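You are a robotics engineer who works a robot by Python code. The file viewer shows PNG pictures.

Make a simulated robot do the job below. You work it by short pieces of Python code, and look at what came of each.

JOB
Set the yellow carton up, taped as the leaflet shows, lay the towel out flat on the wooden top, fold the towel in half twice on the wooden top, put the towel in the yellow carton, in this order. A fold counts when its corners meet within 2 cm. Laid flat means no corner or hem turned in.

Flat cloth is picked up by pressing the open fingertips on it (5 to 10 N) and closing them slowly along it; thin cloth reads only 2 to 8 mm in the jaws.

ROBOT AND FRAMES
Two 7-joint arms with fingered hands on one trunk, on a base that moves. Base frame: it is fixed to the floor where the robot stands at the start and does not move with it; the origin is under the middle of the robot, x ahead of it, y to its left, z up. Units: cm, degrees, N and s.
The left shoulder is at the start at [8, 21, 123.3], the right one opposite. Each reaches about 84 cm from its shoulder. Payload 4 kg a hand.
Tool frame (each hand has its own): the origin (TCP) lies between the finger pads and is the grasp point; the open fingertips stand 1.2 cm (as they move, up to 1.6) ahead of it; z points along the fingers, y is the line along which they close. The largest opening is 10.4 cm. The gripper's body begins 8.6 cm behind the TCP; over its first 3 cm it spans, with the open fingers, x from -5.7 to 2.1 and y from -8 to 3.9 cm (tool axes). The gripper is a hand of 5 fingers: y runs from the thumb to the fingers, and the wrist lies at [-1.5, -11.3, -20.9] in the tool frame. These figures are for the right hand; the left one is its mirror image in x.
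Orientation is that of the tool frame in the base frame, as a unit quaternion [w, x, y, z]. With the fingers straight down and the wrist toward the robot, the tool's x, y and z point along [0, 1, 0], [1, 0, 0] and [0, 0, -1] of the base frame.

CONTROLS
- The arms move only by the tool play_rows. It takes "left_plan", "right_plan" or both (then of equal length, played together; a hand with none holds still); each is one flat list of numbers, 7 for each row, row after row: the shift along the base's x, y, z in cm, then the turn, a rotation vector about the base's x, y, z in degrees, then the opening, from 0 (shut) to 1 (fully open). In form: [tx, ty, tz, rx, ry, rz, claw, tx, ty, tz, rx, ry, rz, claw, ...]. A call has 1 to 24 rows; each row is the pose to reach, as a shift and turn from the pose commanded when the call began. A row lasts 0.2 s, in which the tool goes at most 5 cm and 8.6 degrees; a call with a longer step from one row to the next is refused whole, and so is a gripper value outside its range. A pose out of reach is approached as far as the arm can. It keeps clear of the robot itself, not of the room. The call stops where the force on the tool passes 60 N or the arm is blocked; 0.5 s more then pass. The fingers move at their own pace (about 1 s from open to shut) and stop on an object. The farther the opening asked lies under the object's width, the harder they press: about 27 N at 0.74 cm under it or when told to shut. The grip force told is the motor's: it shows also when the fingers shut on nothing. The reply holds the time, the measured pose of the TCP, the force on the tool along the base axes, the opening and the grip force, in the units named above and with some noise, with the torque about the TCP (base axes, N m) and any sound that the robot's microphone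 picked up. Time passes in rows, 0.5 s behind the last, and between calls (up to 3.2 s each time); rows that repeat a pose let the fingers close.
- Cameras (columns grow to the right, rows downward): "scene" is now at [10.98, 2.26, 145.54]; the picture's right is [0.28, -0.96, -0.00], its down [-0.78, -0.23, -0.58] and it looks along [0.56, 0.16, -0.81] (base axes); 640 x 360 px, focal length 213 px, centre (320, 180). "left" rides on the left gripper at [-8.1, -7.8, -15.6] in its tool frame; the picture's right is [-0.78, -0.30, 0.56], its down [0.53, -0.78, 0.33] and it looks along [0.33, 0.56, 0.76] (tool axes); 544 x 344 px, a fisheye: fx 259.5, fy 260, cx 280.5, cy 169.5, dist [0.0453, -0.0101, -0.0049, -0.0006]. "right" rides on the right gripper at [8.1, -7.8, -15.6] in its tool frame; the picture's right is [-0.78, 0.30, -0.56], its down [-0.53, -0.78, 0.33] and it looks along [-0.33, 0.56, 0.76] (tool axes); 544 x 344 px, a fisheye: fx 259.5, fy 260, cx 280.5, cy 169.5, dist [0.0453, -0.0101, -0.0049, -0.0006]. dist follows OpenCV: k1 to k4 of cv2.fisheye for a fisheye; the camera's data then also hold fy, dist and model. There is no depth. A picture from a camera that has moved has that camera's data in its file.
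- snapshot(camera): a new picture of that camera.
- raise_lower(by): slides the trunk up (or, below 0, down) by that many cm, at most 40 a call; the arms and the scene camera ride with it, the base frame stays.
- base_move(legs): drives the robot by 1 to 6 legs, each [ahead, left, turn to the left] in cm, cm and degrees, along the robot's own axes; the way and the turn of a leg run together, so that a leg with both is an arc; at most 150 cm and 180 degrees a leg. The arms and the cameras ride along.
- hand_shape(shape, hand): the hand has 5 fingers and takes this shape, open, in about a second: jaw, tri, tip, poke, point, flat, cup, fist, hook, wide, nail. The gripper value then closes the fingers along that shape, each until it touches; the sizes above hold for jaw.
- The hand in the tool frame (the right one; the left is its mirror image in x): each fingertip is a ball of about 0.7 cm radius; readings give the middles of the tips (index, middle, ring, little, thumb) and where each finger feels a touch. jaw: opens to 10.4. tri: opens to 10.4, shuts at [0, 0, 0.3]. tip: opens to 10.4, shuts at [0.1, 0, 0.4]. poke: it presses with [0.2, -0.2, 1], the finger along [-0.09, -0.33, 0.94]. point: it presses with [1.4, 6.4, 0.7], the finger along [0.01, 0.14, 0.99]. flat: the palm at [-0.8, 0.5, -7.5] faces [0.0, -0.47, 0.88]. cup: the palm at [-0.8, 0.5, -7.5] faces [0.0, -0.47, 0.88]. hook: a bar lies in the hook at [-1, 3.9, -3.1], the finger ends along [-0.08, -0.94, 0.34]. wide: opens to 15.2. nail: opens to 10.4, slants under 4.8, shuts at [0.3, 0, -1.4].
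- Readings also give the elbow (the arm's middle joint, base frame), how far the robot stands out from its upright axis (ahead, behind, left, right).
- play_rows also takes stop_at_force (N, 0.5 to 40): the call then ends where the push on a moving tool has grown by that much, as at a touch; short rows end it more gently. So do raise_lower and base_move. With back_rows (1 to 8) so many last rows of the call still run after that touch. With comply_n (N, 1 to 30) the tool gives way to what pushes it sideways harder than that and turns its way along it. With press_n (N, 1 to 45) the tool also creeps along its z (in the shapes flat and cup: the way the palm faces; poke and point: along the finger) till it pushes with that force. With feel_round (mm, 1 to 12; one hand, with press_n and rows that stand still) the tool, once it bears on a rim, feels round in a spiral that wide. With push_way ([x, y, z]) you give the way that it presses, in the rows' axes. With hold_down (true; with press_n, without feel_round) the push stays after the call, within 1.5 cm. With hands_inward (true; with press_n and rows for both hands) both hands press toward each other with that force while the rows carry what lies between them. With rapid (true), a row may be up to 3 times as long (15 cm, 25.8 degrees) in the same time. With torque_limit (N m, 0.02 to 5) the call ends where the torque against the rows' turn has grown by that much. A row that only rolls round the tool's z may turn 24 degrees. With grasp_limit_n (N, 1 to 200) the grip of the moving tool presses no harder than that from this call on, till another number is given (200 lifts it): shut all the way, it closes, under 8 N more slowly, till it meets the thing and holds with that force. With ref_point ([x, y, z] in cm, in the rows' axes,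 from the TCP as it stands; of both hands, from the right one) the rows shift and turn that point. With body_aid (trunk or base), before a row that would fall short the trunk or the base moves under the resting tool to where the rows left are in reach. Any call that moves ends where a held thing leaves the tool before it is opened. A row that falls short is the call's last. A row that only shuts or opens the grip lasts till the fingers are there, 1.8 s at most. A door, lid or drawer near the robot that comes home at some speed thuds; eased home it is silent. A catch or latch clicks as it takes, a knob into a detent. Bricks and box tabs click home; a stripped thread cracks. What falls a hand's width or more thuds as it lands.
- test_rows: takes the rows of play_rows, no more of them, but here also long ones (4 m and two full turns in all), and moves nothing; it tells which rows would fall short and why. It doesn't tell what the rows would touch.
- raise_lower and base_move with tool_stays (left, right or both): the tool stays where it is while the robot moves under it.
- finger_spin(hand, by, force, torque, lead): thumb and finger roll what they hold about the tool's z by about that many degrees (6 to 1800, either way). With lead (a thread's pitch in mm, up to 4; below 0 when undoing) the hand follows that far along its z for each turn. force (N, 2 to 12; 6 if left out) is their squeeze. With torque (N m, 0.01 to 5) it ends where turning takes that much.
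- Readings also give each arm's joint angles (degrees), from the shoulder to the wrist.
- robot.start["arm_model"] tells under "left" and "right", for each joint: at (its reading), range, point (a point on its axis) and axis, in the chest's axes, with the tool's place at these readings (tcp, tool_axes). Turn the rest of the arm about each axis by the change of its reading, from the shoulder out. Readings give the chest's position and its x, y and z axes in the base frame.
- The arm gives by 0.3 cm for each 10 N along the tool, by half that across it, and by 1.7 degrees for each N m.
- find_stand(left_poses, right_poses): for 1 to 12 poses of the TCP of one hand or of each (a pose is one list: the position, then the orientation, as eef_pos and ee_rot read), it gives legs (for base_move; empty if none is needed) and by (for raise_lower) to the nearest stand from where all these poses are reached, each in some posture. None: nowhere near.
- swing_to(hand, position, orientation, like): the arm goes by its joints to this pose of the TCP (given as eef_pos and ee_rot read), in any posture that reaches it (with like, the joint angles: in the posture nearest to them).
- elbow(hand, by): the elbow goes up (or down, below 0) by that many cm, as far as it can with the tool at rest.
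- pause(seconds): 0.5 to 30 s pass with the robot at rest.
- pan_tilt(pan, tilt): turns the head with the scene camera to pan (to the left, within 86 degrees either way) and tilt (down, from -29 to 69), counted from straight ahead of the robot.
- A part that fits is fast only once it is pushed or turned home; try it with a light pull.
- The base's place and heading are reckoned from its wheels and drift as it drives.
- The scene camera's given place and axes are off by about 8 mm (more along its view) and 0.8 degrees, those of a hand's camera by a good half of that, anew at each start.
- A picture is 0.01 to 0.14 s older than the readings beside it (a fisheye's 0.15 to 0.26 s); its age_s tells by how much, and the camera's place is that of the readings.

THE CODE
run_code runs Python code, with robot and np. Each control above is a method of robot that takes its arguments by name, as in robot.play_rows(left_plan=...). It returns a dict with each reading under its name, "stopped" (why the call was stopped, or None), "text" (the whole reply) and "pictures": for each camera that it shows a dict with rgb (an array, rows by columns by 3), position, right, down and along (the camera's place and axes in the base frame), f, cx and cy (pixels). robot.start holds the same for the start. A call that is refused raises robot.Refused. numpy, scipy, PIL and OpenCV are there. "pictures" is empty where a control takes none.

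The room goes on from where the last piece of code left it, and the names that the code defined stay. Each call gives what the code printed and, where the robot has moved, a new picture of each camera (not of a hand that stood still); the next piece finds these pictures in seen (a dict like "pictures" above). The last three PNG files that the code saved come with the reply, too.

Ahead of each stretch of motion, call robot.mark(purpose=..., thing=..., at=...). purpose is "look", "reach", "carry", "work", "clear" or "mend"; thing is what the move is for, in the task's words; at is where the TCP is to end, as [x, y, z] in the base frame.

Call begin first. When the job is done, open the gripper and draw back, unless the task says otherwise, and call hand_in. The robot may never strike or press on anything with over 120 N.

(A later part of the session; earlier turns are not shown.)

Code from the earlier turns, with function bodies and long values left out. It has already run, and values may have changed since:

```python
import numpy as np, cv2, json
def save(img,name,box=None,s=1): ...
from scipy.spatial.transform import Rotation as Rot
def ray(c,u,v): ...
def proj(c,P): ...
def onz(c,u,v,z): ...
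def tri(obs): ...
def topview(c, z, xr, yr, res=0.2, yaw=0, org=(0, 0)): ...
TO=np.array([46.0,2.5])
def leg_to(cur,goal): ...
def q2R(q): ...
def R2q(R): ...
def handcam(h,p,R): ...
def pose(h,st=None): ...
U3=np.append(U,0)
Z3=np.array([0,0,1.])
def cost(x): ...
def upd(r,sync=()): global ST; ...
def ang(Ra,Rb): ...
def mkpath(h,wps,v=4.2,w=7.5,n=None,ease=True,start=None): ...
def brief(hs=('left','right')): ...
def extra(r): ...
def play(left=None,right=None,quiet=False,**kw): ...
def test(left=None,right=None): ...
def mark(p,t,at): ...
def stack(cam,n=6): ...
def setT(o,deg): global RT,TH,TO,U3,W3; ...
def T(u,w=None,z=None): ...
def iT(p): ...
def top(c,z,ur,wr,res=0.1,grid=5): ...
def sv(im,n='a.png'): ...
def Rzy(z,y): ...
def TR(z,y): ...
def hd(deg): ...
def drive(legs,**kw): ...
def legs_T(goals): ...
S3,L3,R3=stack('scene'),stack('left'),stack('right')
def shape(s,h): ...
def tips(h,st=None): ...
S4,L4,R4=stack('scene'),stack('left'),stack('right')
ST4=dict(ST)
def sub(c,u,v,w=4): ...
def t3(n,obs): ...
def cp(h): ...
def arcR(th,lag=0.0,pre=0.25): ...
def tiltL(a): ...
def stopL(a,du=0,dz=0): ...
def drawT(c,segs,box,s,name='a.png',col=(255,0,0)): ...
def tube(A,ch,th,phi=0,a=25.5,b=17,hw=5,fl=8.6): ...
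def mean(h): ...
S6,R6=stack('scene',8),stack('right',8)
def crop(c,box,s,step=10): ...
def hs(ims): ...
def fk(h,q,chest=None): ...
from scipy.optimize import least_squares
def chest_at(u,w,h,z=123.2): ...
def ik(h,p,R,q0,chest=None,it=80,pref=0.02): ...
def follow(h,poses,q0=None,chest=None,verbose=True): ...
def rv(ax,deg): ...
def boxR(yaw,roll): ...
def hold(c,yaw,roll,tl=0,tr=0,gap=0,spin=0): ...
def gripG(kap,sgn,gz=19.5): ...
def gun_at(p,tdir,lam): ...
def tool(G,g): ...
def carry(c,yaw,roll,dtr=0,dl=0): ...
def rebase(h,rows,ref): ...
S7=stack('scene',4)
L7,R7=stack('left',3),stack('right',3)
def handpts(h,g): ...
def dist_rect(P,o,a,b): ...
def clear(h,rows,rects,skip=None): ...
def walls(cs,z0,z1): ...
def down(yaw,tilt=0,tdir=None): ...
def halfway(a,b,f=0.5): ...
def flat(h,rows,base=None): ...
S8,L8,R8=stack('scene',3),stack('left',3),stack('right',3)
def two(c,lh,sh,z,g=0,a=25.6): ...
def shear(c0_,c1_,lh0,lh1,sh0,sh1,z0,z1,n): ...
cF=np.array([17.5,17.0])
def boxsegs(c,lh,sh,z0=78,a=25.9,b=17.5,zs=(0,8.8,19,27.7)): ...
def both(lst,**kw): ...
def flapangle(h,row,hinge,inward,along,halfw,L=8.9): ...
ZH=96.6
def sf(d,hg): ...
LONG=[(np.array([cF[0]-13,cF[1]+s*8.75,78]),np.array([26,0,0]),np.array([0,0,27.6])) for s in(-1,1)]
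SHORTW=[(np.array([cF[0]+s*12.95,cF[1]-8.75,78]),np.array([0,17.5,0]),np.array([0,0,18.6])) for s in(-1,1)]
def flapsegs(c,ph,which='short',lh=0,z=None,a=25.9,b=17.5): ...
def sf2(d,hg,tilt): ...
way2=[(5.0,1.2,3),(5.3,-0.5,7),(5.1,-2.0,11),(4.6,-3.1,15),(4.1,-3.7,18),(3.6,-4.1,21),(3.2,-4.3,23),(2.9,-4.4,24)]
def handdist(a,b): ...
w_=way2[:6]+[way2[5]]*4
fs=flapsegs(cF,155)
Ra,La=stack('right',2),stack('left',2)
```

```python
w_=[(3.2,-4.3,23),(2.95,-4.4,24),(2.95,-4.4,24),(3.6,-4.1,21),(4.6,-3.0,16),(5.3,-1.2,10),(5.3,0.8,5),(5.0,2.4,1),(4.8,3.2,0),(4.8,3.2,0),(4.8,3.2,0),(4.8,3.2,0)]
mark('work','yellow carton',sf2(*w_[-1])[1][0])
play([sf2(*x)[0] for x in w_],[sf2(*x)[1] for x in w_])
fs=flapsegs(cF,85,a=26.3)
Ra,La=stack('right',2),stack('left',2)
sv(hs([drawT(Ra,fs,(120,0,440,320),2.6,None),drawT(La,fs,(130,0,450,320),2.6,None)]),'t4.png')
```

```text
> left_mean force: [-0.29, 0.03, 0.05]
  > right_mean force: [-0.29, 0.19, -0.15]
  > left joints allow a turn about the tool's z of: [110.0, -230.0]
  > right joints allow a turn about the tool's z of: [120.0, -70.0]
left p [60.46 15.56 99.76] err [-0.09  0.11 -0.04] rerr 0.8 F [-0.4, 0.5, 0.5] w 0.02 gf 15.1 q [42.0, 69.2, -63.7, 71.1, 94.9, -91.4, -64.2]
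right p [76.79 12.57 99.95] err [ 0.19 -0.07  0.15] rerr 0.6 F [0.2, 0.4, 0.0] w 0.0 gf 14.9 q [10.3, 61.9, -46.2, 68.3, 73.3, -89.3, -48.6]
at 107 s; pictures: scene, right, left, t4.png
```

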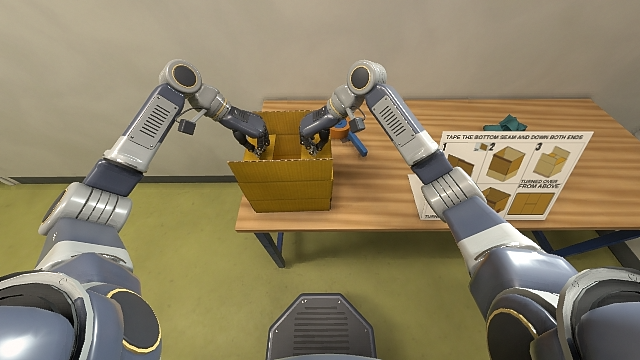

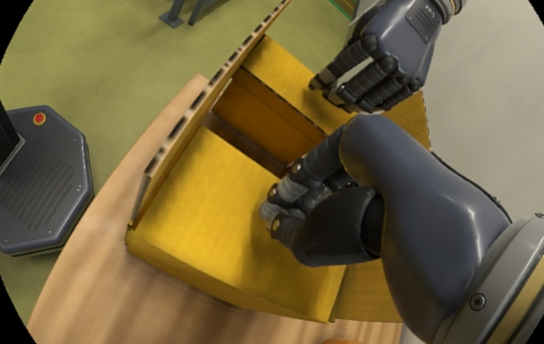

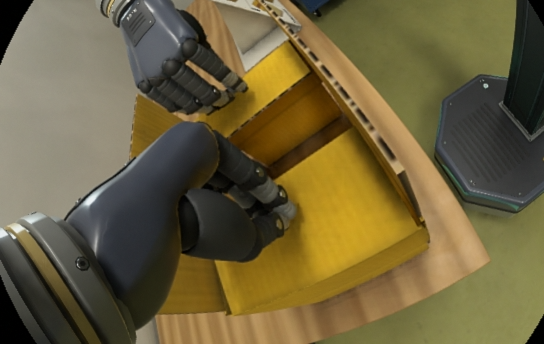

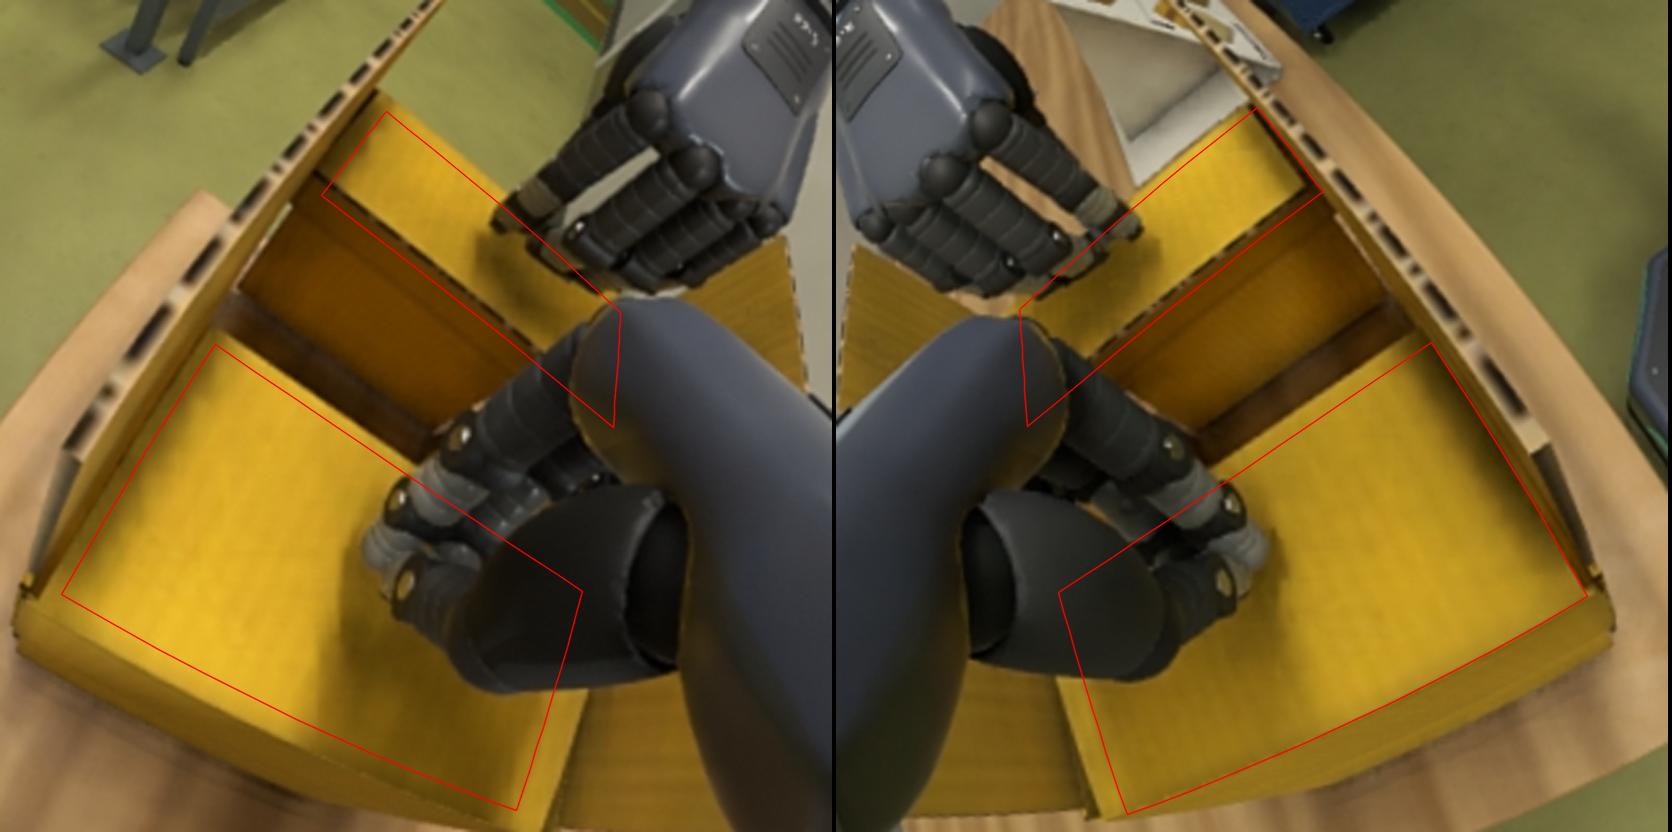

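```python
ZL=ZH+0.4
def onflap(h,R,g,hinge,inward,ph,r,su,L=8.6):
    e=inward*np.sin(np.radians(ph))+Z3*np.cos(np.radians(ph)); n=-inward*np.cos(np.radians(ph))+Z3*np.sin(np.radians(ph))
    hp=handpts(h,g); Q=RT.inv().apply(R.apply(hp[:,:3])); al=np.cross(e,n)
    for off in np.arange(12,-4,-0.05):
        p=hinge+e*r+n*off+su; P=p+Q-hinge; t=np.clip(P@e,0,L)
        d=np.hypot(P@e-t,P@n)-hp[:,3]-0.2
        if d.min()<0: break
    i=d.argmin(); return (T(p),R,g),(i,round(float(P[i]@e),1))
Wv=np.array([0,1.,0]);Uv=np.array([1.,0,0])
hN=np.array([cF[0],cF[1]-8.75,ZL]); hFa=np.array([cF[0],cF[1]+8.75,ZL])
RLp=down(0,22,180); RRp=down(180,22,0)
PC=[]
for ph,rl,rr_ in [(-10,5.6,6.6),(2,5.4,6.6),(14,4.8,6.5),(27,4.2,6.4),(40,3.8,6.2),(53,3.8,6.0),(66,4.0,5.7),(78,4.3,5.4),(86,4.5,5.2),(91,4.6,5.1)]:
    a,ia=onflap('left',RLp,0,hN,Wv,ph,rl,-2.2*Uv); b,ib=onflap('right',RRp,0,hFa,-Wv,ph,rr_,2.2*Uv); PC.append((a,b))
    print(ph,iT(a[0]),ia,iT(b[0]),ib,handdist(a,b))
pL,pR=cp('left'),cp('right')
l=mkpath('left',[(T(pL+[0.5,-0.5,5]),None),(T(11.5,13,108.2),down(0,8,180)),(T(14,4,108),down(0,18,180)),(T(15,1.5,105.5),RLp),PC[0][0]],v=3.6)
rr=mkpath('right',[(T(pR+[-0.5,0.5,5]),None),(T(23.5,20,108.2),down(180,8,0)),(T(21,26.5,108.2),down(180,18,0)),(T(20,29,106.5),RRp),PC[0][1]],n=len(l))
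print(clear('left',l,LONG),clear('right',rr,LONG),[handdist(a,b) for a,b in zip(l,rr)])
test(l+[x[0] for x in PC],rr+[x[1] for x in PC]);
```

```text
-10 [ 15.3    1.52 101.5 ] (np.int64(16), 8.4) [ 19.7   28.82 103.16] (np.int64(1), 9.0) 19.4
2 [ 15.3    3.24 102.58] (np.int64(15), 7.1) [ 19.7   27.12 103.65] (np.int64(0), 6.6) 17.1
14 [ 15.3    4.75 102.82] (np.int64(15), 7.3) [ 19.7   25.68 103.68] (np.int64(0), 6.6) 14.2
27 [ 15.3   6.5 102.6] (np.int64(15), 7.5) [ 19.7   24.23 103.41] (np.int64(0), 6.6) 11.1
40 [ 15.3    8.16 102.03] (np.int64(15), 7.7) [ 19.7   22.88 102.68] (np.int64(0), 6.6) 8.1
53 [ 15.3    9.81 101.24] (np.int64(10), 6.2) [ 19.7   21.83 101.77] (np.int64(20), 5.7) 5.4
66 [ 15.3   11.13 100.36] (np.int64(10), 6.7) [ 19.7   21.17 100.73] (np.int64(20), 5.5) 3.5
78 [15.3  12.13 99.41] (np.int64(20), 4.2) [19.7  20.79 99.64] (np.int64(20), 5.3) 2.2
86 [15.3  12.63 98.91] (np.int64(20), 4.5) [19.7  20.67 98.96] (np.int64(20), 5.2) 1.7
91 [15.3  12.88 98.52] (np.int64(20), 4.6) [19.7  20.62 98.51] (np.int64(20), 5.1) 1.4
[4.3 4.8 4.4 2.4 1.2 1.9 1.9 1.6 1.6] [3.9 3.7 2.9 2.8 1.9 1.2 1.6 1.7 1.7] [np.float64(7.0), np.float64(6.4), np.float64(5.5), np.float64(5.7), np.float64(9.7), np.float64(15.1), np.float64(19.1), np.float64(19.5), np.float64(19.4)]
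every row is in reach
left fingertips at the last pose, as now bent (base frame): [[66.1, 10.1, 98.3], [66.2, 11.9, 98.3], [66.6, 13.5, 98.6], [66.5, 14.9, 99.9], [65.6, 10.9, 98.4]]
right fingertips at the last pose, as now bent (base frame): [[71.0, 17.0, 98.4], [71.5, 18.8, 98.4], [71.7, 20.5, 98.8], [72.3, 21.9, 100.0], [71.7, 17.7, 98.5]]
at 107 s; pictures: scene
```

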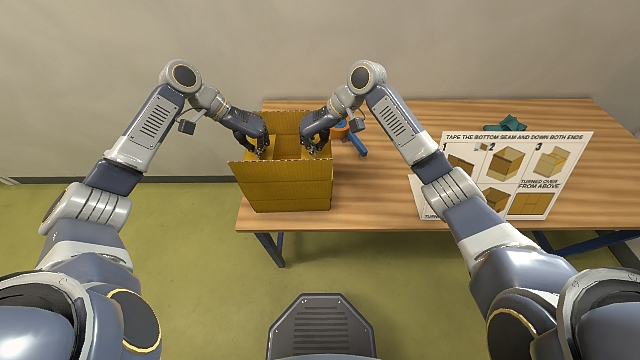

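```python
PC=[((a[0]-0.8*U3,a[1],0),(b[0]+0.8*U3,b[1],0)) for a,b in PC]
l=mkpath('left',[(T(pL+[0.3,-0.3,5]),None),(T(11,13.5,108.8),down(0,8,180)),(T(13.5,4,108.4),down(0,18,180)),(T(14.4,1.0,105.5),RLp),PC[0][0]],v=3.6)
rr=mkpath('right',[(T(pR+[-0.3,0.3,5]),None),(T(24,19.5,108.8),down(180,8,0)),(T(21.5,26.5,108.6),down(180,18,0)),(T(20.6,29.3,106.5),RRp),PC[0][1]],n=len(l))
print(clear('left',l,LONG),clear('right',rr,LONG))
mark('reach','yellow carton',rr[-1][0])
play(l,rr,quiet=True)
mark('work','yellow carton',PC[-1][1][0])
play([x[0] for x in PC[1:]]+[PC[-1][0]]*3,[x[1] for x in PC[1:]]+[PC[-1][1]]*3,stop_at_force=10)
sv(crop(stack('scene',3),(215,110,365,220),7),'t4.png')
```

```text
[4.2 4.5 5.1 3.8 2.  2.1 2.4 2.3 1.8 1.6] [4.  3.9 3.4 3.9 2.7 2.1 1.6 2.  1.8 1.7]
  > left joints allow a turn about the tool's z of: [150.0, -120.0]
  > right joints allow a turn about the tool's z of: [160.0, 0.0]
  > left_touch: [-, -, -, [4.19, 0.7, -1.16], -]
  > left joints allow a turn about the tool's z of: [130.0, -200.0]
  > right joints allow a turn about the tool's z of: [180.0, -20.0]
  > stopped in row 4 (left hand): the force on the tool changed by as much as was asked; the commanded pose now lies on the row's line, as far along as the tool got
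STOPPED stopped in row 4 (left hand): the force on the tool changed by as much as was asked; the commanded pose now lies on the row's line, as far along as the tool got
left p [ 63.71   4.62 102.93] err [0. 0. 0.] rerr 0.0 F [-3.8, -4.8, 1.3] w 0.02 gf 14.8 q [57.0, 50.7, -60.1, 95.9, 103.1, -89.4, -58.5]
right p [ 73.39  21.19 103.66] err [0. 0. 0.] rerr 0.0 F [2.6, 5.2, -0.4] w 0.0 gf 14.6 q [1.5, 67.5, -32.6, 41.8, 85.8, -80.4, -68.5]
at 113 s; pictures: scene, right, left, t4.png
```

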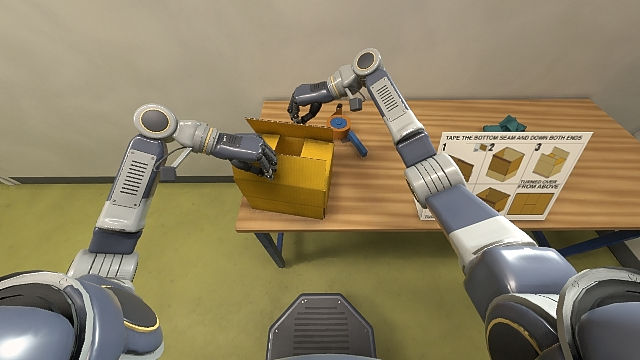

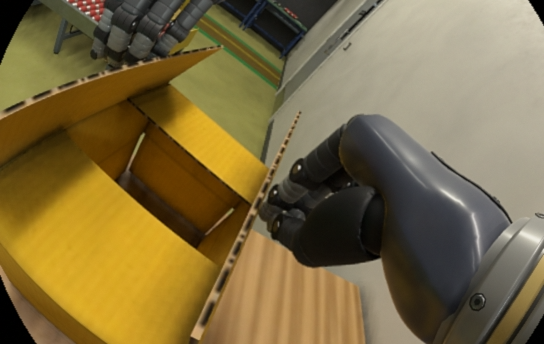

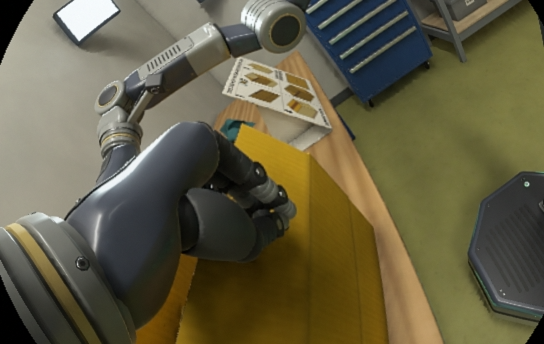

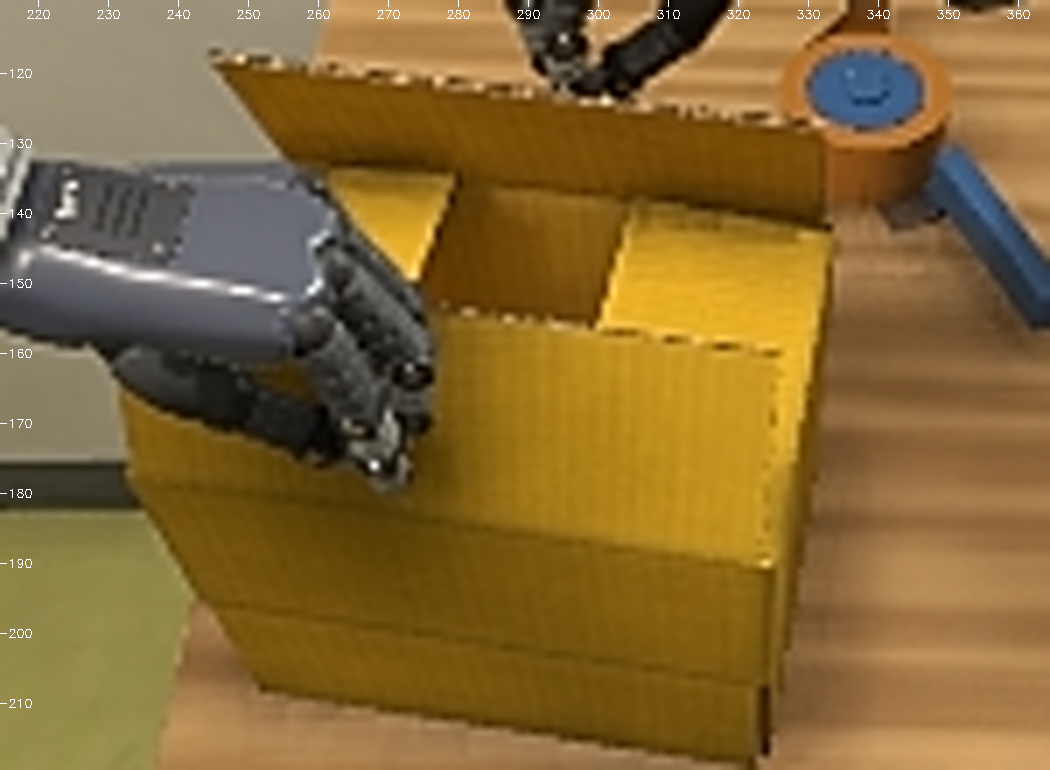

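```python
S11,R11,L11=stack('scene',4),stack('right',3),stack('left',3)
DIM=dict(a=26.2,b=17.6,zl0=8.6,zl1=19.0,zs1=18.6,fl=8.6,fs=8.9,H=27.6)
def boxpt(x,name):
    u,w,z,yaw,rx,ry,th,pn,pf,pl_,pr=x[:11]; D=DIM
    e1=np.array([1.,0,0]); e3=hd(th); n3=np.array([0,1.,0]); n1=np.array([np.sin(np.radians(th)),-np.cos(np.radians(th)),0])
    k,sa,sb=name; c=sa*D['a']/2*e1+sb*D['b']/2*e3
    if k=='foot': p=c
    elif k=='low': p=c+Z3*D['zl0']
    elif k=='hinge': p=c+Z3*D['zl1']
    elif k=='ltip':
        f=np.radians(pn if sb<0 else pf); p=c-sa*0.4*e1+Z3*D['zl1']+D['fl']*(-sb*n3*np.sin(f)+Z3*np.cos(f))
    elif k=='stip':
        f=np.radians(pl_ if sa<0 else pr); p=c-sb*0.45*e3+Z3*D['zs1']+D['fs']*(-sa*n1*np.sin(f)+Z3*np.cos(f))
    return np.array([u,w,z])+(rv(Z3,yaw)*rv([1,0,0],rx)*rv([0,1,0],ry)).apply(p)
def fitbox(obs,x0,fix=(),soff=True,prior=None):
    fr=[i for i in range(11) if i not in fix]; x0=np.array(x0,float)
    def res(v):
        x=x0.copy(); x[fr]=v[:len(fr)]; o=v[len(fr):]; out=[]
        for c,nm,uv in obs:
            d=proj(c,T(boxpt(x,nm)))-uv
            if c.get('model')!='fisheye': d=(d-o)*1.5
            out+=list(d)
        return np.array(out+list((o-SOFF)*1.5)+list((x[fr]-x0[fr])*0.02))
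    s=least_squares(res,np.concatenate([x0[fr],SOFF]),loss='soft_l1',f_scale=2); x=x0.copy(); x[fr]=s.x[:len(fr)]
    print('fit',x.round(1),'soff',s.x[-2:],'rms %.1f'%np.sqrt(np.mean(s.fun**2))); return x
SOFF=np.array([0.,-1.5])
def segs_of(x):
    S=[];K=[(-1,-1),(1,-1),(1,1),(-1,1)]
    for k in('foot','low','hinge'):
        for p,q in zip(K,K[1:]+K[:1]): S.append((boxpt(x,(k,*p)),boxpt(x,(k,*q))))
    for p in K:
        S+=[(boxpt(x,('foot',*p)),boxpt(x,('hinge',*p))),(boxpt(x,('hinge',*p)),boxpt(x,('ltip',*p))),(boxpt(x,('hinge',*p))-Z3*.4,boxpt(x,('stip',*p)))]
    for s in(-1,1): S+=[(boxpt(x,('ltip',-1,s)),boxpt(x,('ltip',1,s))),(boxpt(x,('stip',s,-1)),boxpt(x,('stip',s,1)))]
    return S
obs=[(S11,('ltip',1,-1),(325.5,160)),(S11,('hinge',1,-1),(324.5,190)),(S11,('hinge',-1,-1),(233,177)),(S11,('low',1,-1),(323.5,207.5)),(S11,('low',-1,-1),(243,196)),(S11,('foot',1,-1),(322,218.5)),(S11,('foot',-1,-1),(251.5,207.8)),
(S11,('ltip',-1,1),(245,117.3)),(S11,('ltip',1,1),(332,127.5)),(S11,('hinge',1,1),(333,142)),(S11,('stip',-1,1),(279.5,134.5)),(S11,('stip',1,1),(305,138.5)),
(R11,('ltip',-1,1),(301,111)),(R11,('ltip',-1,-1),(222,46)),(R11,('stip',-1,-1),(130,99)),(R11,('stip',1,-1),(66,130)),(R11,('stip',-1,1),(253,204)),(R11,('stip',1,1),(221,270)),
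(L11,('ltip',1,-1),(242,124)),(L11,('hinge',1,-1),(309,153)),(L11,('low',1,-1),(352,201)),(L11,('foot',1,-1),(373,227))]
XB=fitbox(obs,[17.5,17,78,-7,0,0,90,30,15,80,80])
sv(hs([drawT(S11,segs_of(XB),(215,110,365,230),5.5,None),drawT(R11,segs_of(XB),(0,20,330,344),2.5,None)]),'t4.png')
```

```text
fit [16.8 15.9 78.4 -9.9 -0.5  1.7 89.9 23.  16.6 83.7 82.7] soff [-0.31 -2.42] rms 1.8
at 113 s; pictures: t4.png
```

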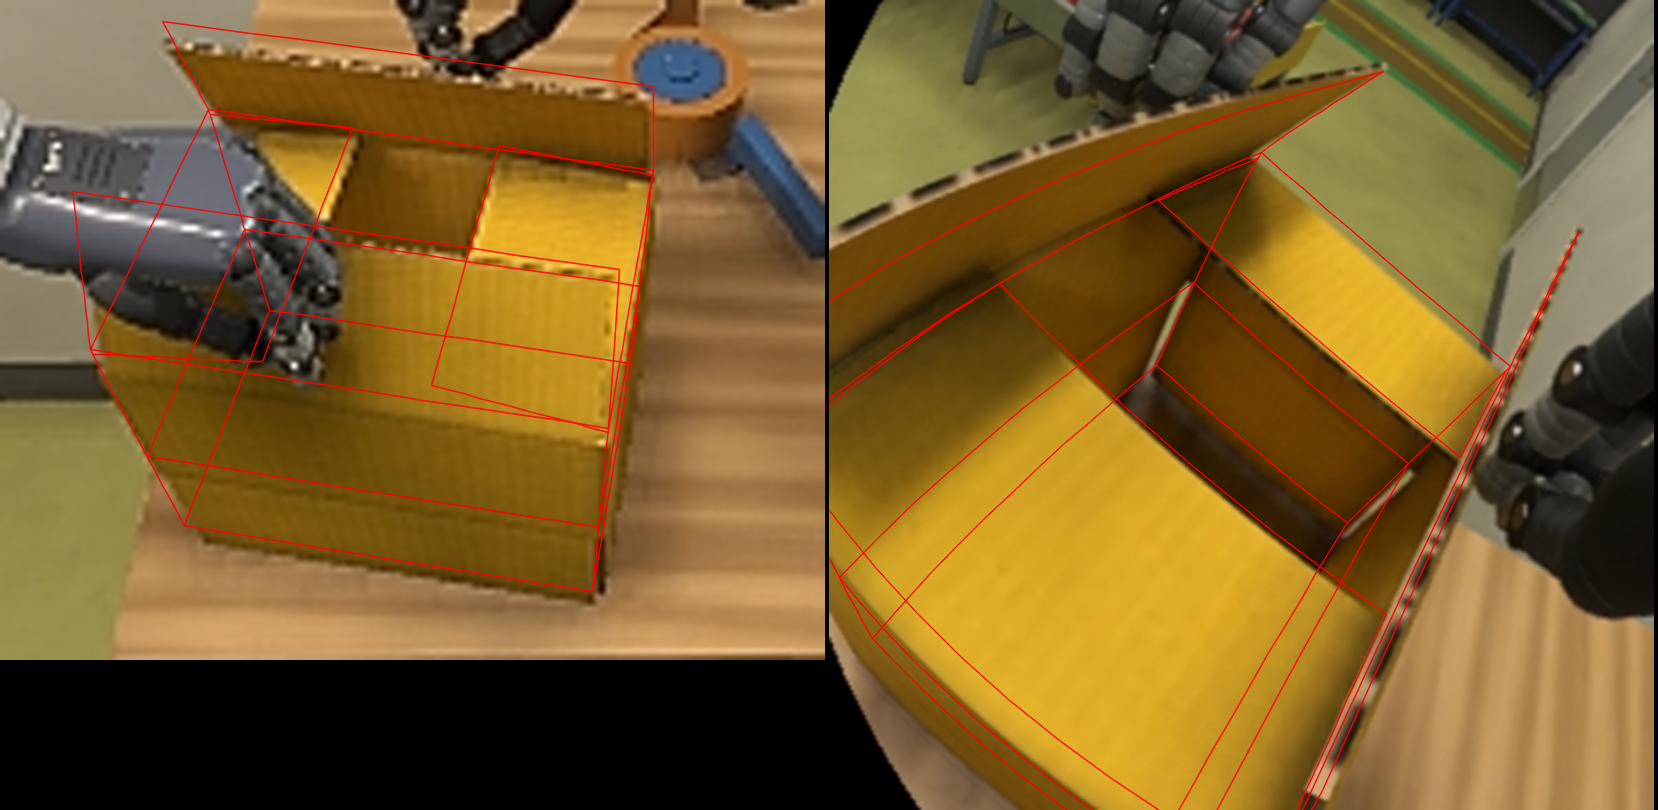

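```python
pL,pR=cp('left'),cp('right')
mark('mend','yellow carton',T(24,19,109))
l=mkpath('left',[(T(14.3,2.5,103),None),(T(14,0.8,105.5),None),(T(13,3.5,108.8),down(-3,16,180)),(T(9,13,109),down(-8,5,180))],v=3)
rr=mkpath('right',[(T(20.6,26.8,104),None),(T(20.8,27.6,106.8),None),(T(22,25,109),down(177,16,0)),(T(25,16,109),down(172,5,0))],n=len(l))
play(l,rr)
S12,R12,L12=stack('scene',4),stack('right',3),stack('left',3)
XB2=XB.copy();XB2[[2,4,5,7,8]]=[78,0,0,0,0]
sv(hs([drawT(S12,segs_of(XB2),(215,100,365,230),4.6,None),drawT(R12,segs_of(XB2),(120,0,440,320),1.9,None),drawT(L12,segs_of(XB2),(130,0,450,320),1.9,None)]),'t4.png')
```

```text
> left joints allow a turn about the tool's z of: [80.0, -210.0]
  > right joints allow a turn about the tool's z of: [190.0, -60.0]
left p [ 59.59  11.96 108.83] err [-0.01 -0.1  -0.17] rerr 0.2 F [0.8, 0.2, -0.1] w 0.02 gf 14.8 q [44.2, 74.4, -56.0, 76.1, 105.0, -101.1, -62.5]
right p [ 75.61  12.29 108.93] err [-0.27  0.03 -0.07] rerr 0.4 F [0.9, 0.1, 0.4] w 0.0 gf 15.2 q [10.0, 68.0, -41.1, 73.7, 75.5, -91.4, -33.8]
at 116 s; pictures: scene, right, left, t4.png
```

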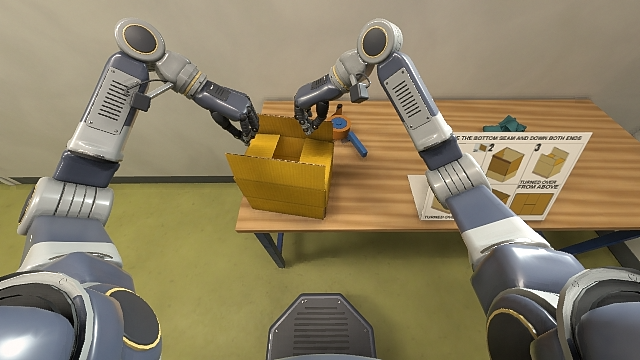

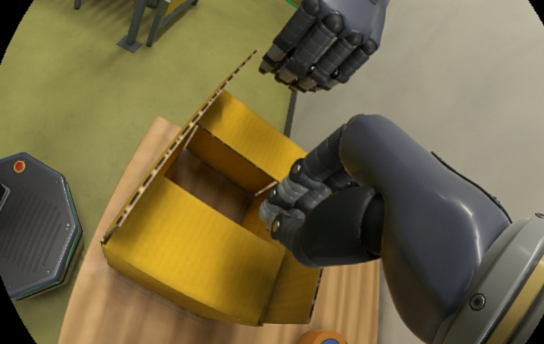

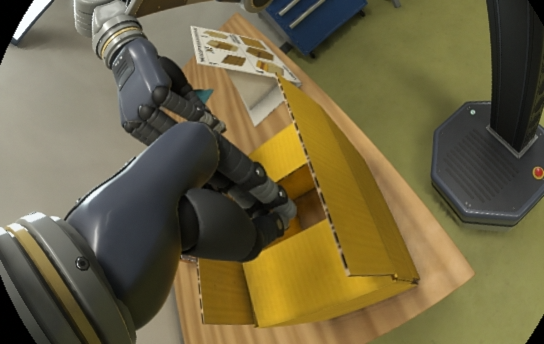

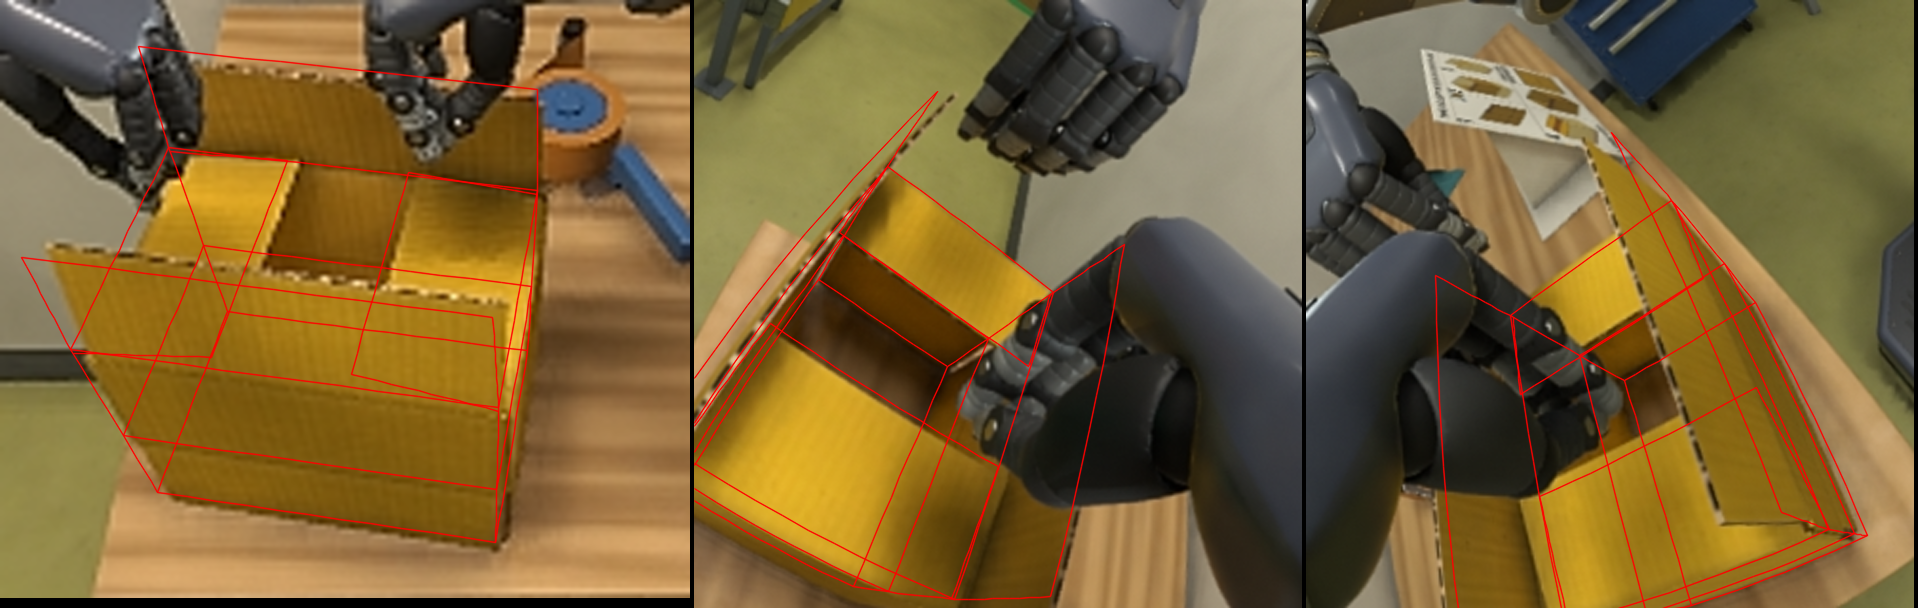

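```python
sv(hs([crop(R12,(90,35,340,344),3.6,20),crop(L12,(185,60,430,344),3.6,20)]),'t5.png')
```

```text
at 116 s; pictures: t5.png
```

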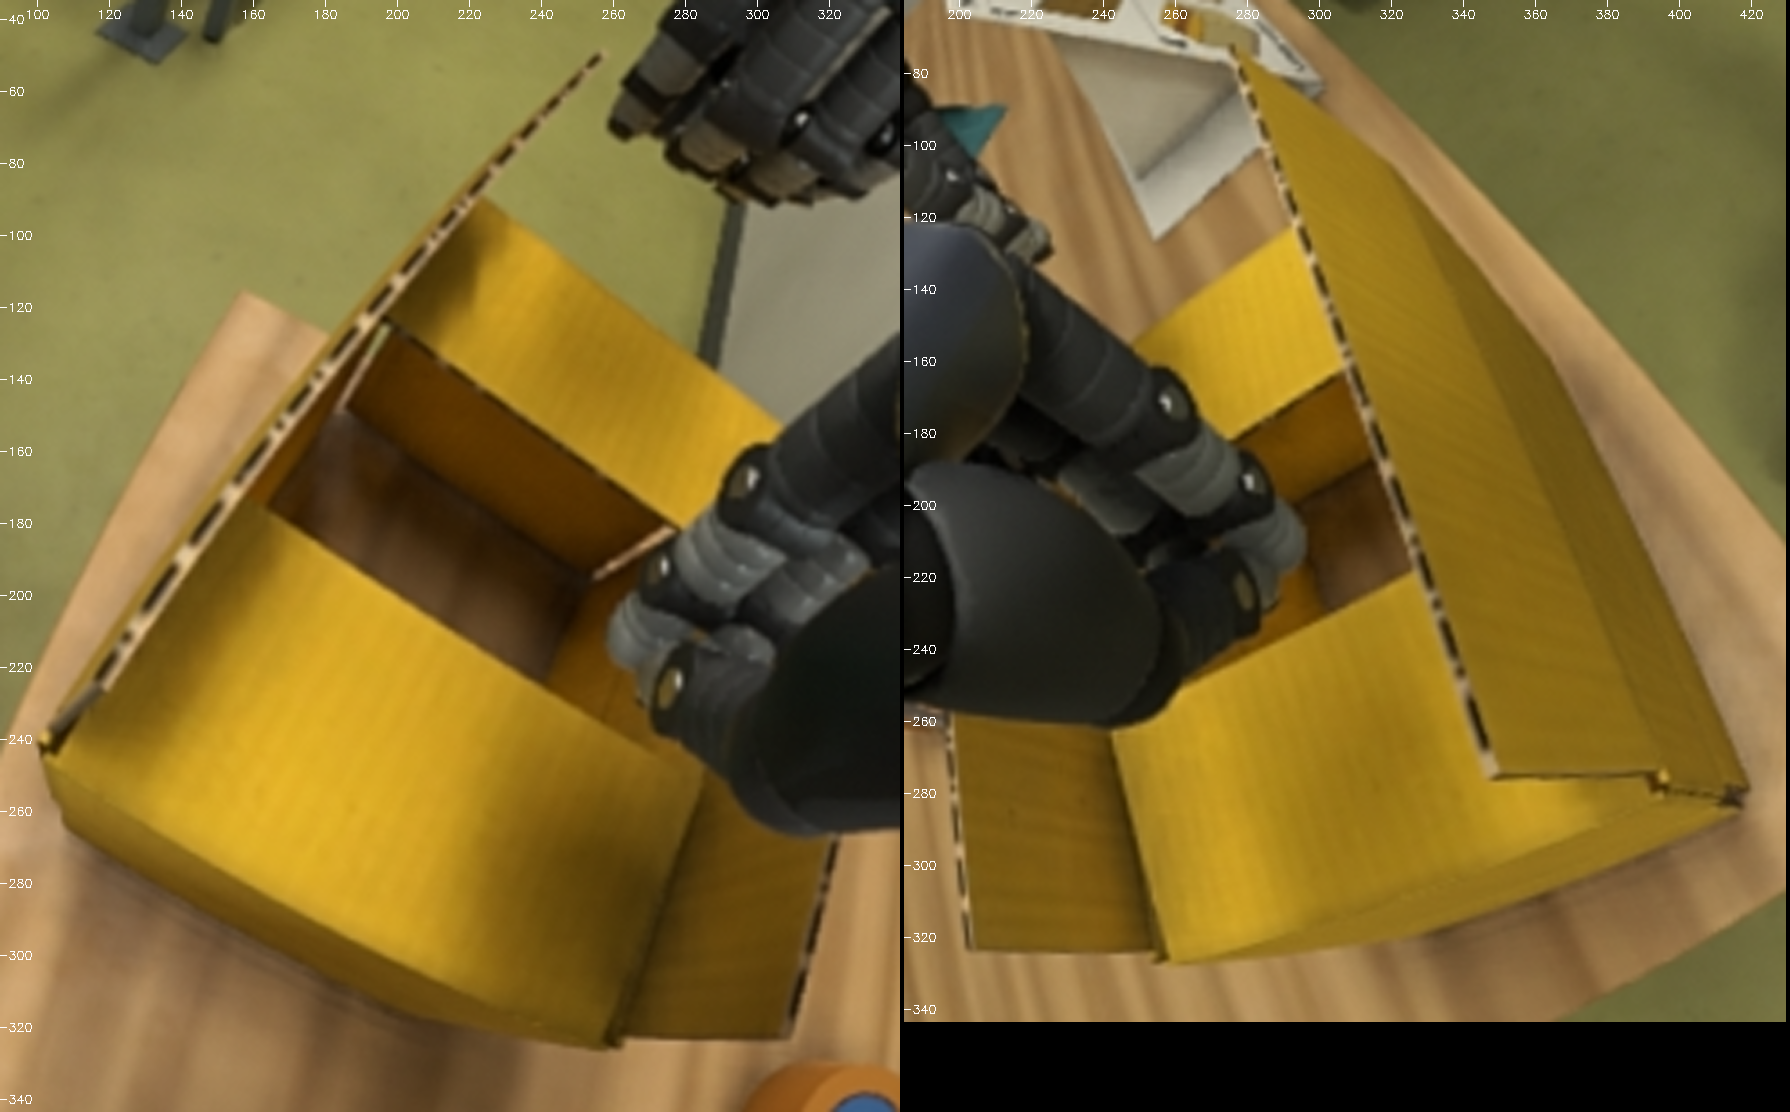

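```python
for c in (S3,S4,S6,S7,S8,S11,S12): c['who']='scene'
for c in (L3,L4,L7,L8,L11,L12): c['who']='left'
for c in (R3,R4,R6,R7,R8,R11,R12): c['who']='right'
CAL={k:np.zeros(6) for k in('scene','left','right')}
def corr(c,cal=None,who=None):
    d=(cal or CAL)[who or c['who']]; M=np.stack([c['right'],c['down'],c['along']],1); M2=M@Rot.from_rotvec(np.radians(d[3:])).as_matrix()
    o=dict(c); o.update(position=np.array(c['position'])+M@d[:3],right=M2[:,0],down=M2[:,1],along=M2[:,2]); return o
obs12=[(R12,n,p) for n,p in [(('ltip',-1,-1),(257,49.5)),(('hinge',-1,-1),(224,88.5)),(('stip',-1,-1),(198,124.5)),(('hinge',1,-1),(102,239)),(('ltip',1,-1),(118.5,225.5)),(('hinge',1,1),(262,324)),(('ltip',1,1),(308.5,323)),(('stip',1,1),(285,251)),(('foot',-1,1),(251.5,197)),(('foot',-1,-1),(184.5,148)),(('stip',1,-1),(160,175))]]+\
[(L12,n,p) for n,p in [(('ltip',1,-1),(276,71.5)),(('hinge',1,-1),(321,106)),(('foot',1,-1),(364,158)),(('ltip',-1,-1),(348,276)),(('hinge',-1,-1),(395.5,275)),(('foot',-1,-1),(419,279)),(('hinge',-1,1),(255,325.5)),(('ltip',-1,1),(203.5,323.5)),(('stip',-1,1),(242.5,262))]]+\
[(S12,n,p) for n,p in [(('ltip',-1,-1),(225,152.8)),(('ltip',1,-1),(324.3,165.2)),(('foot',-1,-1),(251.9,208.2)),(('foot',1,-1),(323.2,218.4)),(('ltip',1,1),(331.9,120.8)),(('stip',-1,1),(280.2,134.9)),(('stip',1,1),(305.4,138.2))]]
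FREE=[([sub(R4,272,92),sub(R3,235,110),sub(L3,493,51),sub(L4,508,45),(S4,358.7,153.2)],None),
([sub(L4,275,117),sub(L3,358,202),(S4,254.1,174.6)],None),
([(R4,250.5,158),(R3,220.5,154)],None),([(R4,212,273),(R3,194.5,214.5)],None),([(L4,298,178),(L3,385,244)],None),
([(L4,445,117),(L3,458,167),(R3,72,70),(R4,22,19),(S4,302.5,182.7)],None),
([(L4,254,326),(L3,390,321),(S4,235.3,229.6),(R12,157.5,115),(L12,476,278),(L8,426,272)],78),
([(R3,255,32),(L3,419.3,19.3),(R6,335,102.5),(S4,338,121)],None),([(R3,247.5,116.5),(L3,504,41),(S4,364.5,150.5)],None),
([(L12,254.7,126.3),(R3,286,226),(S4,408,175)],78.1),([(L12,301.5,85),(R3,229,332),(S4,421,220)],78.1),
([(L3,457,328),(S4,260.2,243.8)],None),([(R3,169,279),(S4,387.3,213.7)],None)]
t4L=tips('left',ST4);t4R=tips('right',ST4)
KN=[(S4,t4L[4],(246.3,211.8)),(S4,t4L[0],(245.2,194.3)),(S4,t4R[4],(383.7,182.3))]
P_0=[tri(o)[0] for o,_ in FREE]; dk=['a','b','zl0','zl1','zs1','fl','fs']; D0=dict(DIM)
def unpack(v):
    cal={k:v[6*i:6*i+6] for i,k in enumerate(CAL)}
    for i,k in enumerate(dk): DIM[k]=v[18+i]
    return cal,v[25:36],v[36:47],v[47:].reshape(-1,3)
def res(v):
    cal,x1,x2,P=unpack(v); out=[]; cc={}
    def C(c):
        if id(c) not in cc: cc[id(c)]=corr(c,cal)
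        return cc[id(c)]
    wt=lambda c: 1.6 if c['who']=='scene' else 0.7
    for x,ob in((x1,obs),(x2,obs12)):
        for c,nm,uv in ob: out+=list((proj(C(c),T(boxpt(x,nm)))-uv)*wt(c)*(0.6 if x is x1 else 1))
    for p,(ob,z) in zip(P,FREE):
        for c,u,v_ in ob: out+=list((proj(C(c),p)-[u,v_])*wt(c))
        if z: out.append((p[2]-z)*10)
    for c,p,uv in KN: out+=list((proj(C(c),p)-uv)*1.2)
    out+=list(v[:6]/[.6,.6,.9,.55,.55,.55])+list(v[6:18]/np.tile([.3,.3,.3,.3,.3,.3],2))+[(v[18+i]-D0[k])/0.4 for i,k in enumerate(dk)]+[(x2[2]-78)*10,x2[4]*3,x2[5]*3]
    return np.array(out)
v0=np.concatenate([np.zeros(18),[DIM[k] for k in dk],XB,XB2,np.ravel(P_0)])
s=least_squares(res,v0,loss='soft_l1',f_scale=1.5); cal,x1,XB,P=unpack(s.x)
print(np.sqrt(np.mean(res(v0)**2)),np.sqrt(np.mean(res(s.x)**2))); unpack(s.x)
print(cal,{k:round(v,2) for k,v in DIM.items()},x1,XB,iT(P),sep='\n')
```

```text
3.2855821711843514 0.7982881073639261
{'scene': array([ 0.1 , -0.44, -0.58,  0.41, -0.2 ,  0.48]), 'left': array([ 0.11, -0.31,  0.26, -0.09, -0.15,  0.15]), 'right': array([ 0.04,  0.07,  0.8 , -0.01,  0.21, -0.04])}
{'a': np.float64(25.91), 'b': np.float64(17.93), 'zl0': np.float64(8.56), 'zl1': np.float64(19.35), 'zs1': np.float64(18.59), 'fl': np.float64(8.96), 'fs': np.float64(8.93), 'H': 27.6}
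[ 17.18  16.38  78.08 -10.91   0.09   0.5   89.89  22.89  18.37  80.51  82.45]
[ 17.43  16.56  78.04 -10.64  -0.19   0.1   90.46   6.6    6.22  80.52  80.6 ]
[[43.83 33.86 79.12]
 [ 1.68 24.78 77.9 ]
 [46.45 25.98 78.06]
 [48.49 14.9  79.84]
 [ 3.57 14.89 79.37]
 [20.88 19.29 79.57]
 [-1.67  2.3  77.96]
 [35.93 48.42 83.72]
 [45.83 32.43 81.84]
 [62.1  23.09 78.09]
 [61.64  4.14 78.08]
 [ 8.14 -3.29 78.99]
 [50.51  6.26 78.71]]
at 116 s; pictures: none, as the robot has not moved
```

```python
CAL=cal
def stack(cam,n=4):
    ps=[robot.snapshot(camera=cam)['pictures'][cam] for _ in range(n)]
    c=dict(ps[-1]); c['rgb']=np.mean([p['rgb'].astype(float) for p in ps],0).round().astype(np.uint8); c['who']=cam; return corr(c)
SOFF=np.zeros(2)
bc=np.array([XB[0],XB[1],0.]); by=XB[3]; e1=hd(by); e3=hd(by+90)
def sf3(d,hg,tilt,g=0,off=0.0):
    return [(T(bc+s*(12.95-d)*e1+off*e3+Z3*(ZH+hg)),down(yaw+by,tilt,yaw+by),g) for s,yaw in((-1,0),(1,180))]
def rects(x):
    R_=[]
    for s in(-1,1):
        o=boxpt(x,('hinge',-1,s)); R_.append((o,boxpt(x,('hinge',1,s))-o,boxpt(x,('ltip',-1,s))-o-0.4*e1))
    return R_
SW=[(bc+s*12.95*e1-8.9*e3+Z3*78,17.8*e3,Z3*18.6) for s in(-1,1)]
for x in [(2.95,-4.4,24,0,-0.5),(5.2,2.5,0,0),(5.3,0.3,5,0),(5.1,-2,12,0.03),(4.4,-3.4,18,0.07),(3.7,-4.3,22,0.1),(3.1,-4.7,25,0.12),(2.8,-4.8,26,0.12),(2.6,-4.8,27,0.12),(2.2,-4.8,29,0)]:
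    a,b=sf3(*x); hp=handpts('left',a[2]); P=RT.inv().apply(a[0]+a[1].apply(hp[:,:3])-TO)-(bc-12.95*e1+Z3*ZH)
    d=P@e1; z=P[:,2]; ph=np.degrees(np.arctan2(d,z)+np.arcsin(np.clip((hp[:,3]+0.2)/np.hypot(d,z),0,1)))
    print(x,ph[:24].max().round(1),ph[:24].argmax(),clear('left',[a],rects(XB)),clear('left',[a],SW),handdist(a,b))
```

```text
(2.95, -4.4, 24, 0, -0.5) 166.3 20 [0.6] [1.1] 4.5
(5.2, 2.5, 0, 0) 79.2 0 [2.8] [4.1] 6.5
(5.3, 0.3, 5, 0) 102.6 20 [2.6] [3.4] 4.8
(5.1, -2, 12, 0.03) 129.9 20 [2.3] [2.7] 3.2
(4.4, -3.4, 18, 0.07) 148.8 20 [1.3] [2.] 3.0
(3.7, -4.3, 22, 0.1) 162.3 20 [0.6] [1.4] 3.4
(3.1, -4.7, 25, 0.12) 171.4 20 [0.2] [0.9] 3.9
(2.8, -4.8, 26, 0.12) 175.1 20 [0.1] [0.6] 4.3
(2.6, -4.8, 27, 0.12) 177.6 20 [0.1] [0.4] 4.5
(2.2, -4.8, 29, 0) 175.8 20 [0.1] [0.5] 4.9
at 116 s; pictures: none, as the robot has not moved
```

```python
wy=[(5.2,2.5,0,0.1),(5.3,0.3,5,0.1),(5.1,-1.9,12,0.1),(4.4,-3.3,18,0.1),(3.7,-4.2,22,0.1),(3.2,-4.6,25,0.1),(2.75,-4.7,27,0.1)]
rows=[sf3(*x,off=1.3) for x in wy]
print([clear('left',[a],rects(XB))[0] for a,b in rows],[clear('right',[b],rects(XB))[0] for a,b in rows])
mark('mend','yellow carton',rows[-1][1][0])
top_=sf3(5.0,8,0,0.1,1.0)
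l=mkpath('left',[top_[0],rows[0][0]],v=3.5); rr=mkpath('right',[top_[1],rows[0][1]],n=len(l))
play(l+[x[0] for x in rows[1:3]],rr+[x[1] for x in rows[1:3]],quiet=True)
play([x[0] for x in rows[3:]]+[rows[-1][0]]*3,[x[1] for x in rows[3:]]+[rows[-1][1]]*3,stop_at_force=9)
Ra,La=stack('right',2),stack('left',2)
X=XB.copy();X[9:11]=172
sv(hs([drawT(Ra,segs_of(X),(100,0,440,340),2.2,None),drawT(La,segs_of(X),(130,0,470,340),2.2,None)]),'t4.png')
```

```text
[np.float64(1.6), np.float64(1.3), np.float64(1.1), np.float64(1.3), np.float64(0.8), np.float64(0.5), np.float64(0.4)] [np.float64(1.6), np.float64(1.3), np.float64(1.1), np.float64(1.3), np.float64(0.8), np.float64(0.5), np.float64(0.4)]
  > left_touch: [-, -, -, -, [-0.36, -1.5, 1.23]]
  > right_touch: [-, -, -, -, [0.42, -1.56, 1.27]]
  > left joints allow a turn about the tool's z of: [90.0, -160.0]
  > right joints allow a turn about the tool's z of: [120.0, -60.0]
  > left_mean force: [2.72, -1.31, 0.33]
  > left_touch: [-, -, -, -, [-0.37, -1.57, 1.2]]
  > right_mean force: [-2.51, 1.88, 0.83]
  > right_touch: [-, -, -, -, [0.27, -1.54, 1.26]]
  > left joints allow a turn about the tool's z of: [80.0, -150.0]
  > right joints allow a turn about the tool's z of: [150.0, -50.0]
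left p [59.54 18.98 91.54] err [ 0.11  0.06 -0.36] rerr 0.3 F [3.2, -0.5, -0.4] w 0.97 gf 0.1 q [29.1, 71.7, -77.0, 61.4, 76.9, -88.5, -69.9]
right p [78.03 11.66 91.75] err [-0.5  -0.1  -0.15] rerr 0.4 F [-2.6, 1.5, 0.7] w 0.92 gf 0.1 q [1.2, 63.8, -58.9, 59.5, 56.9, -91.8, -32.3]
at 121 s; pictures: scene, right, left, t4.png
```

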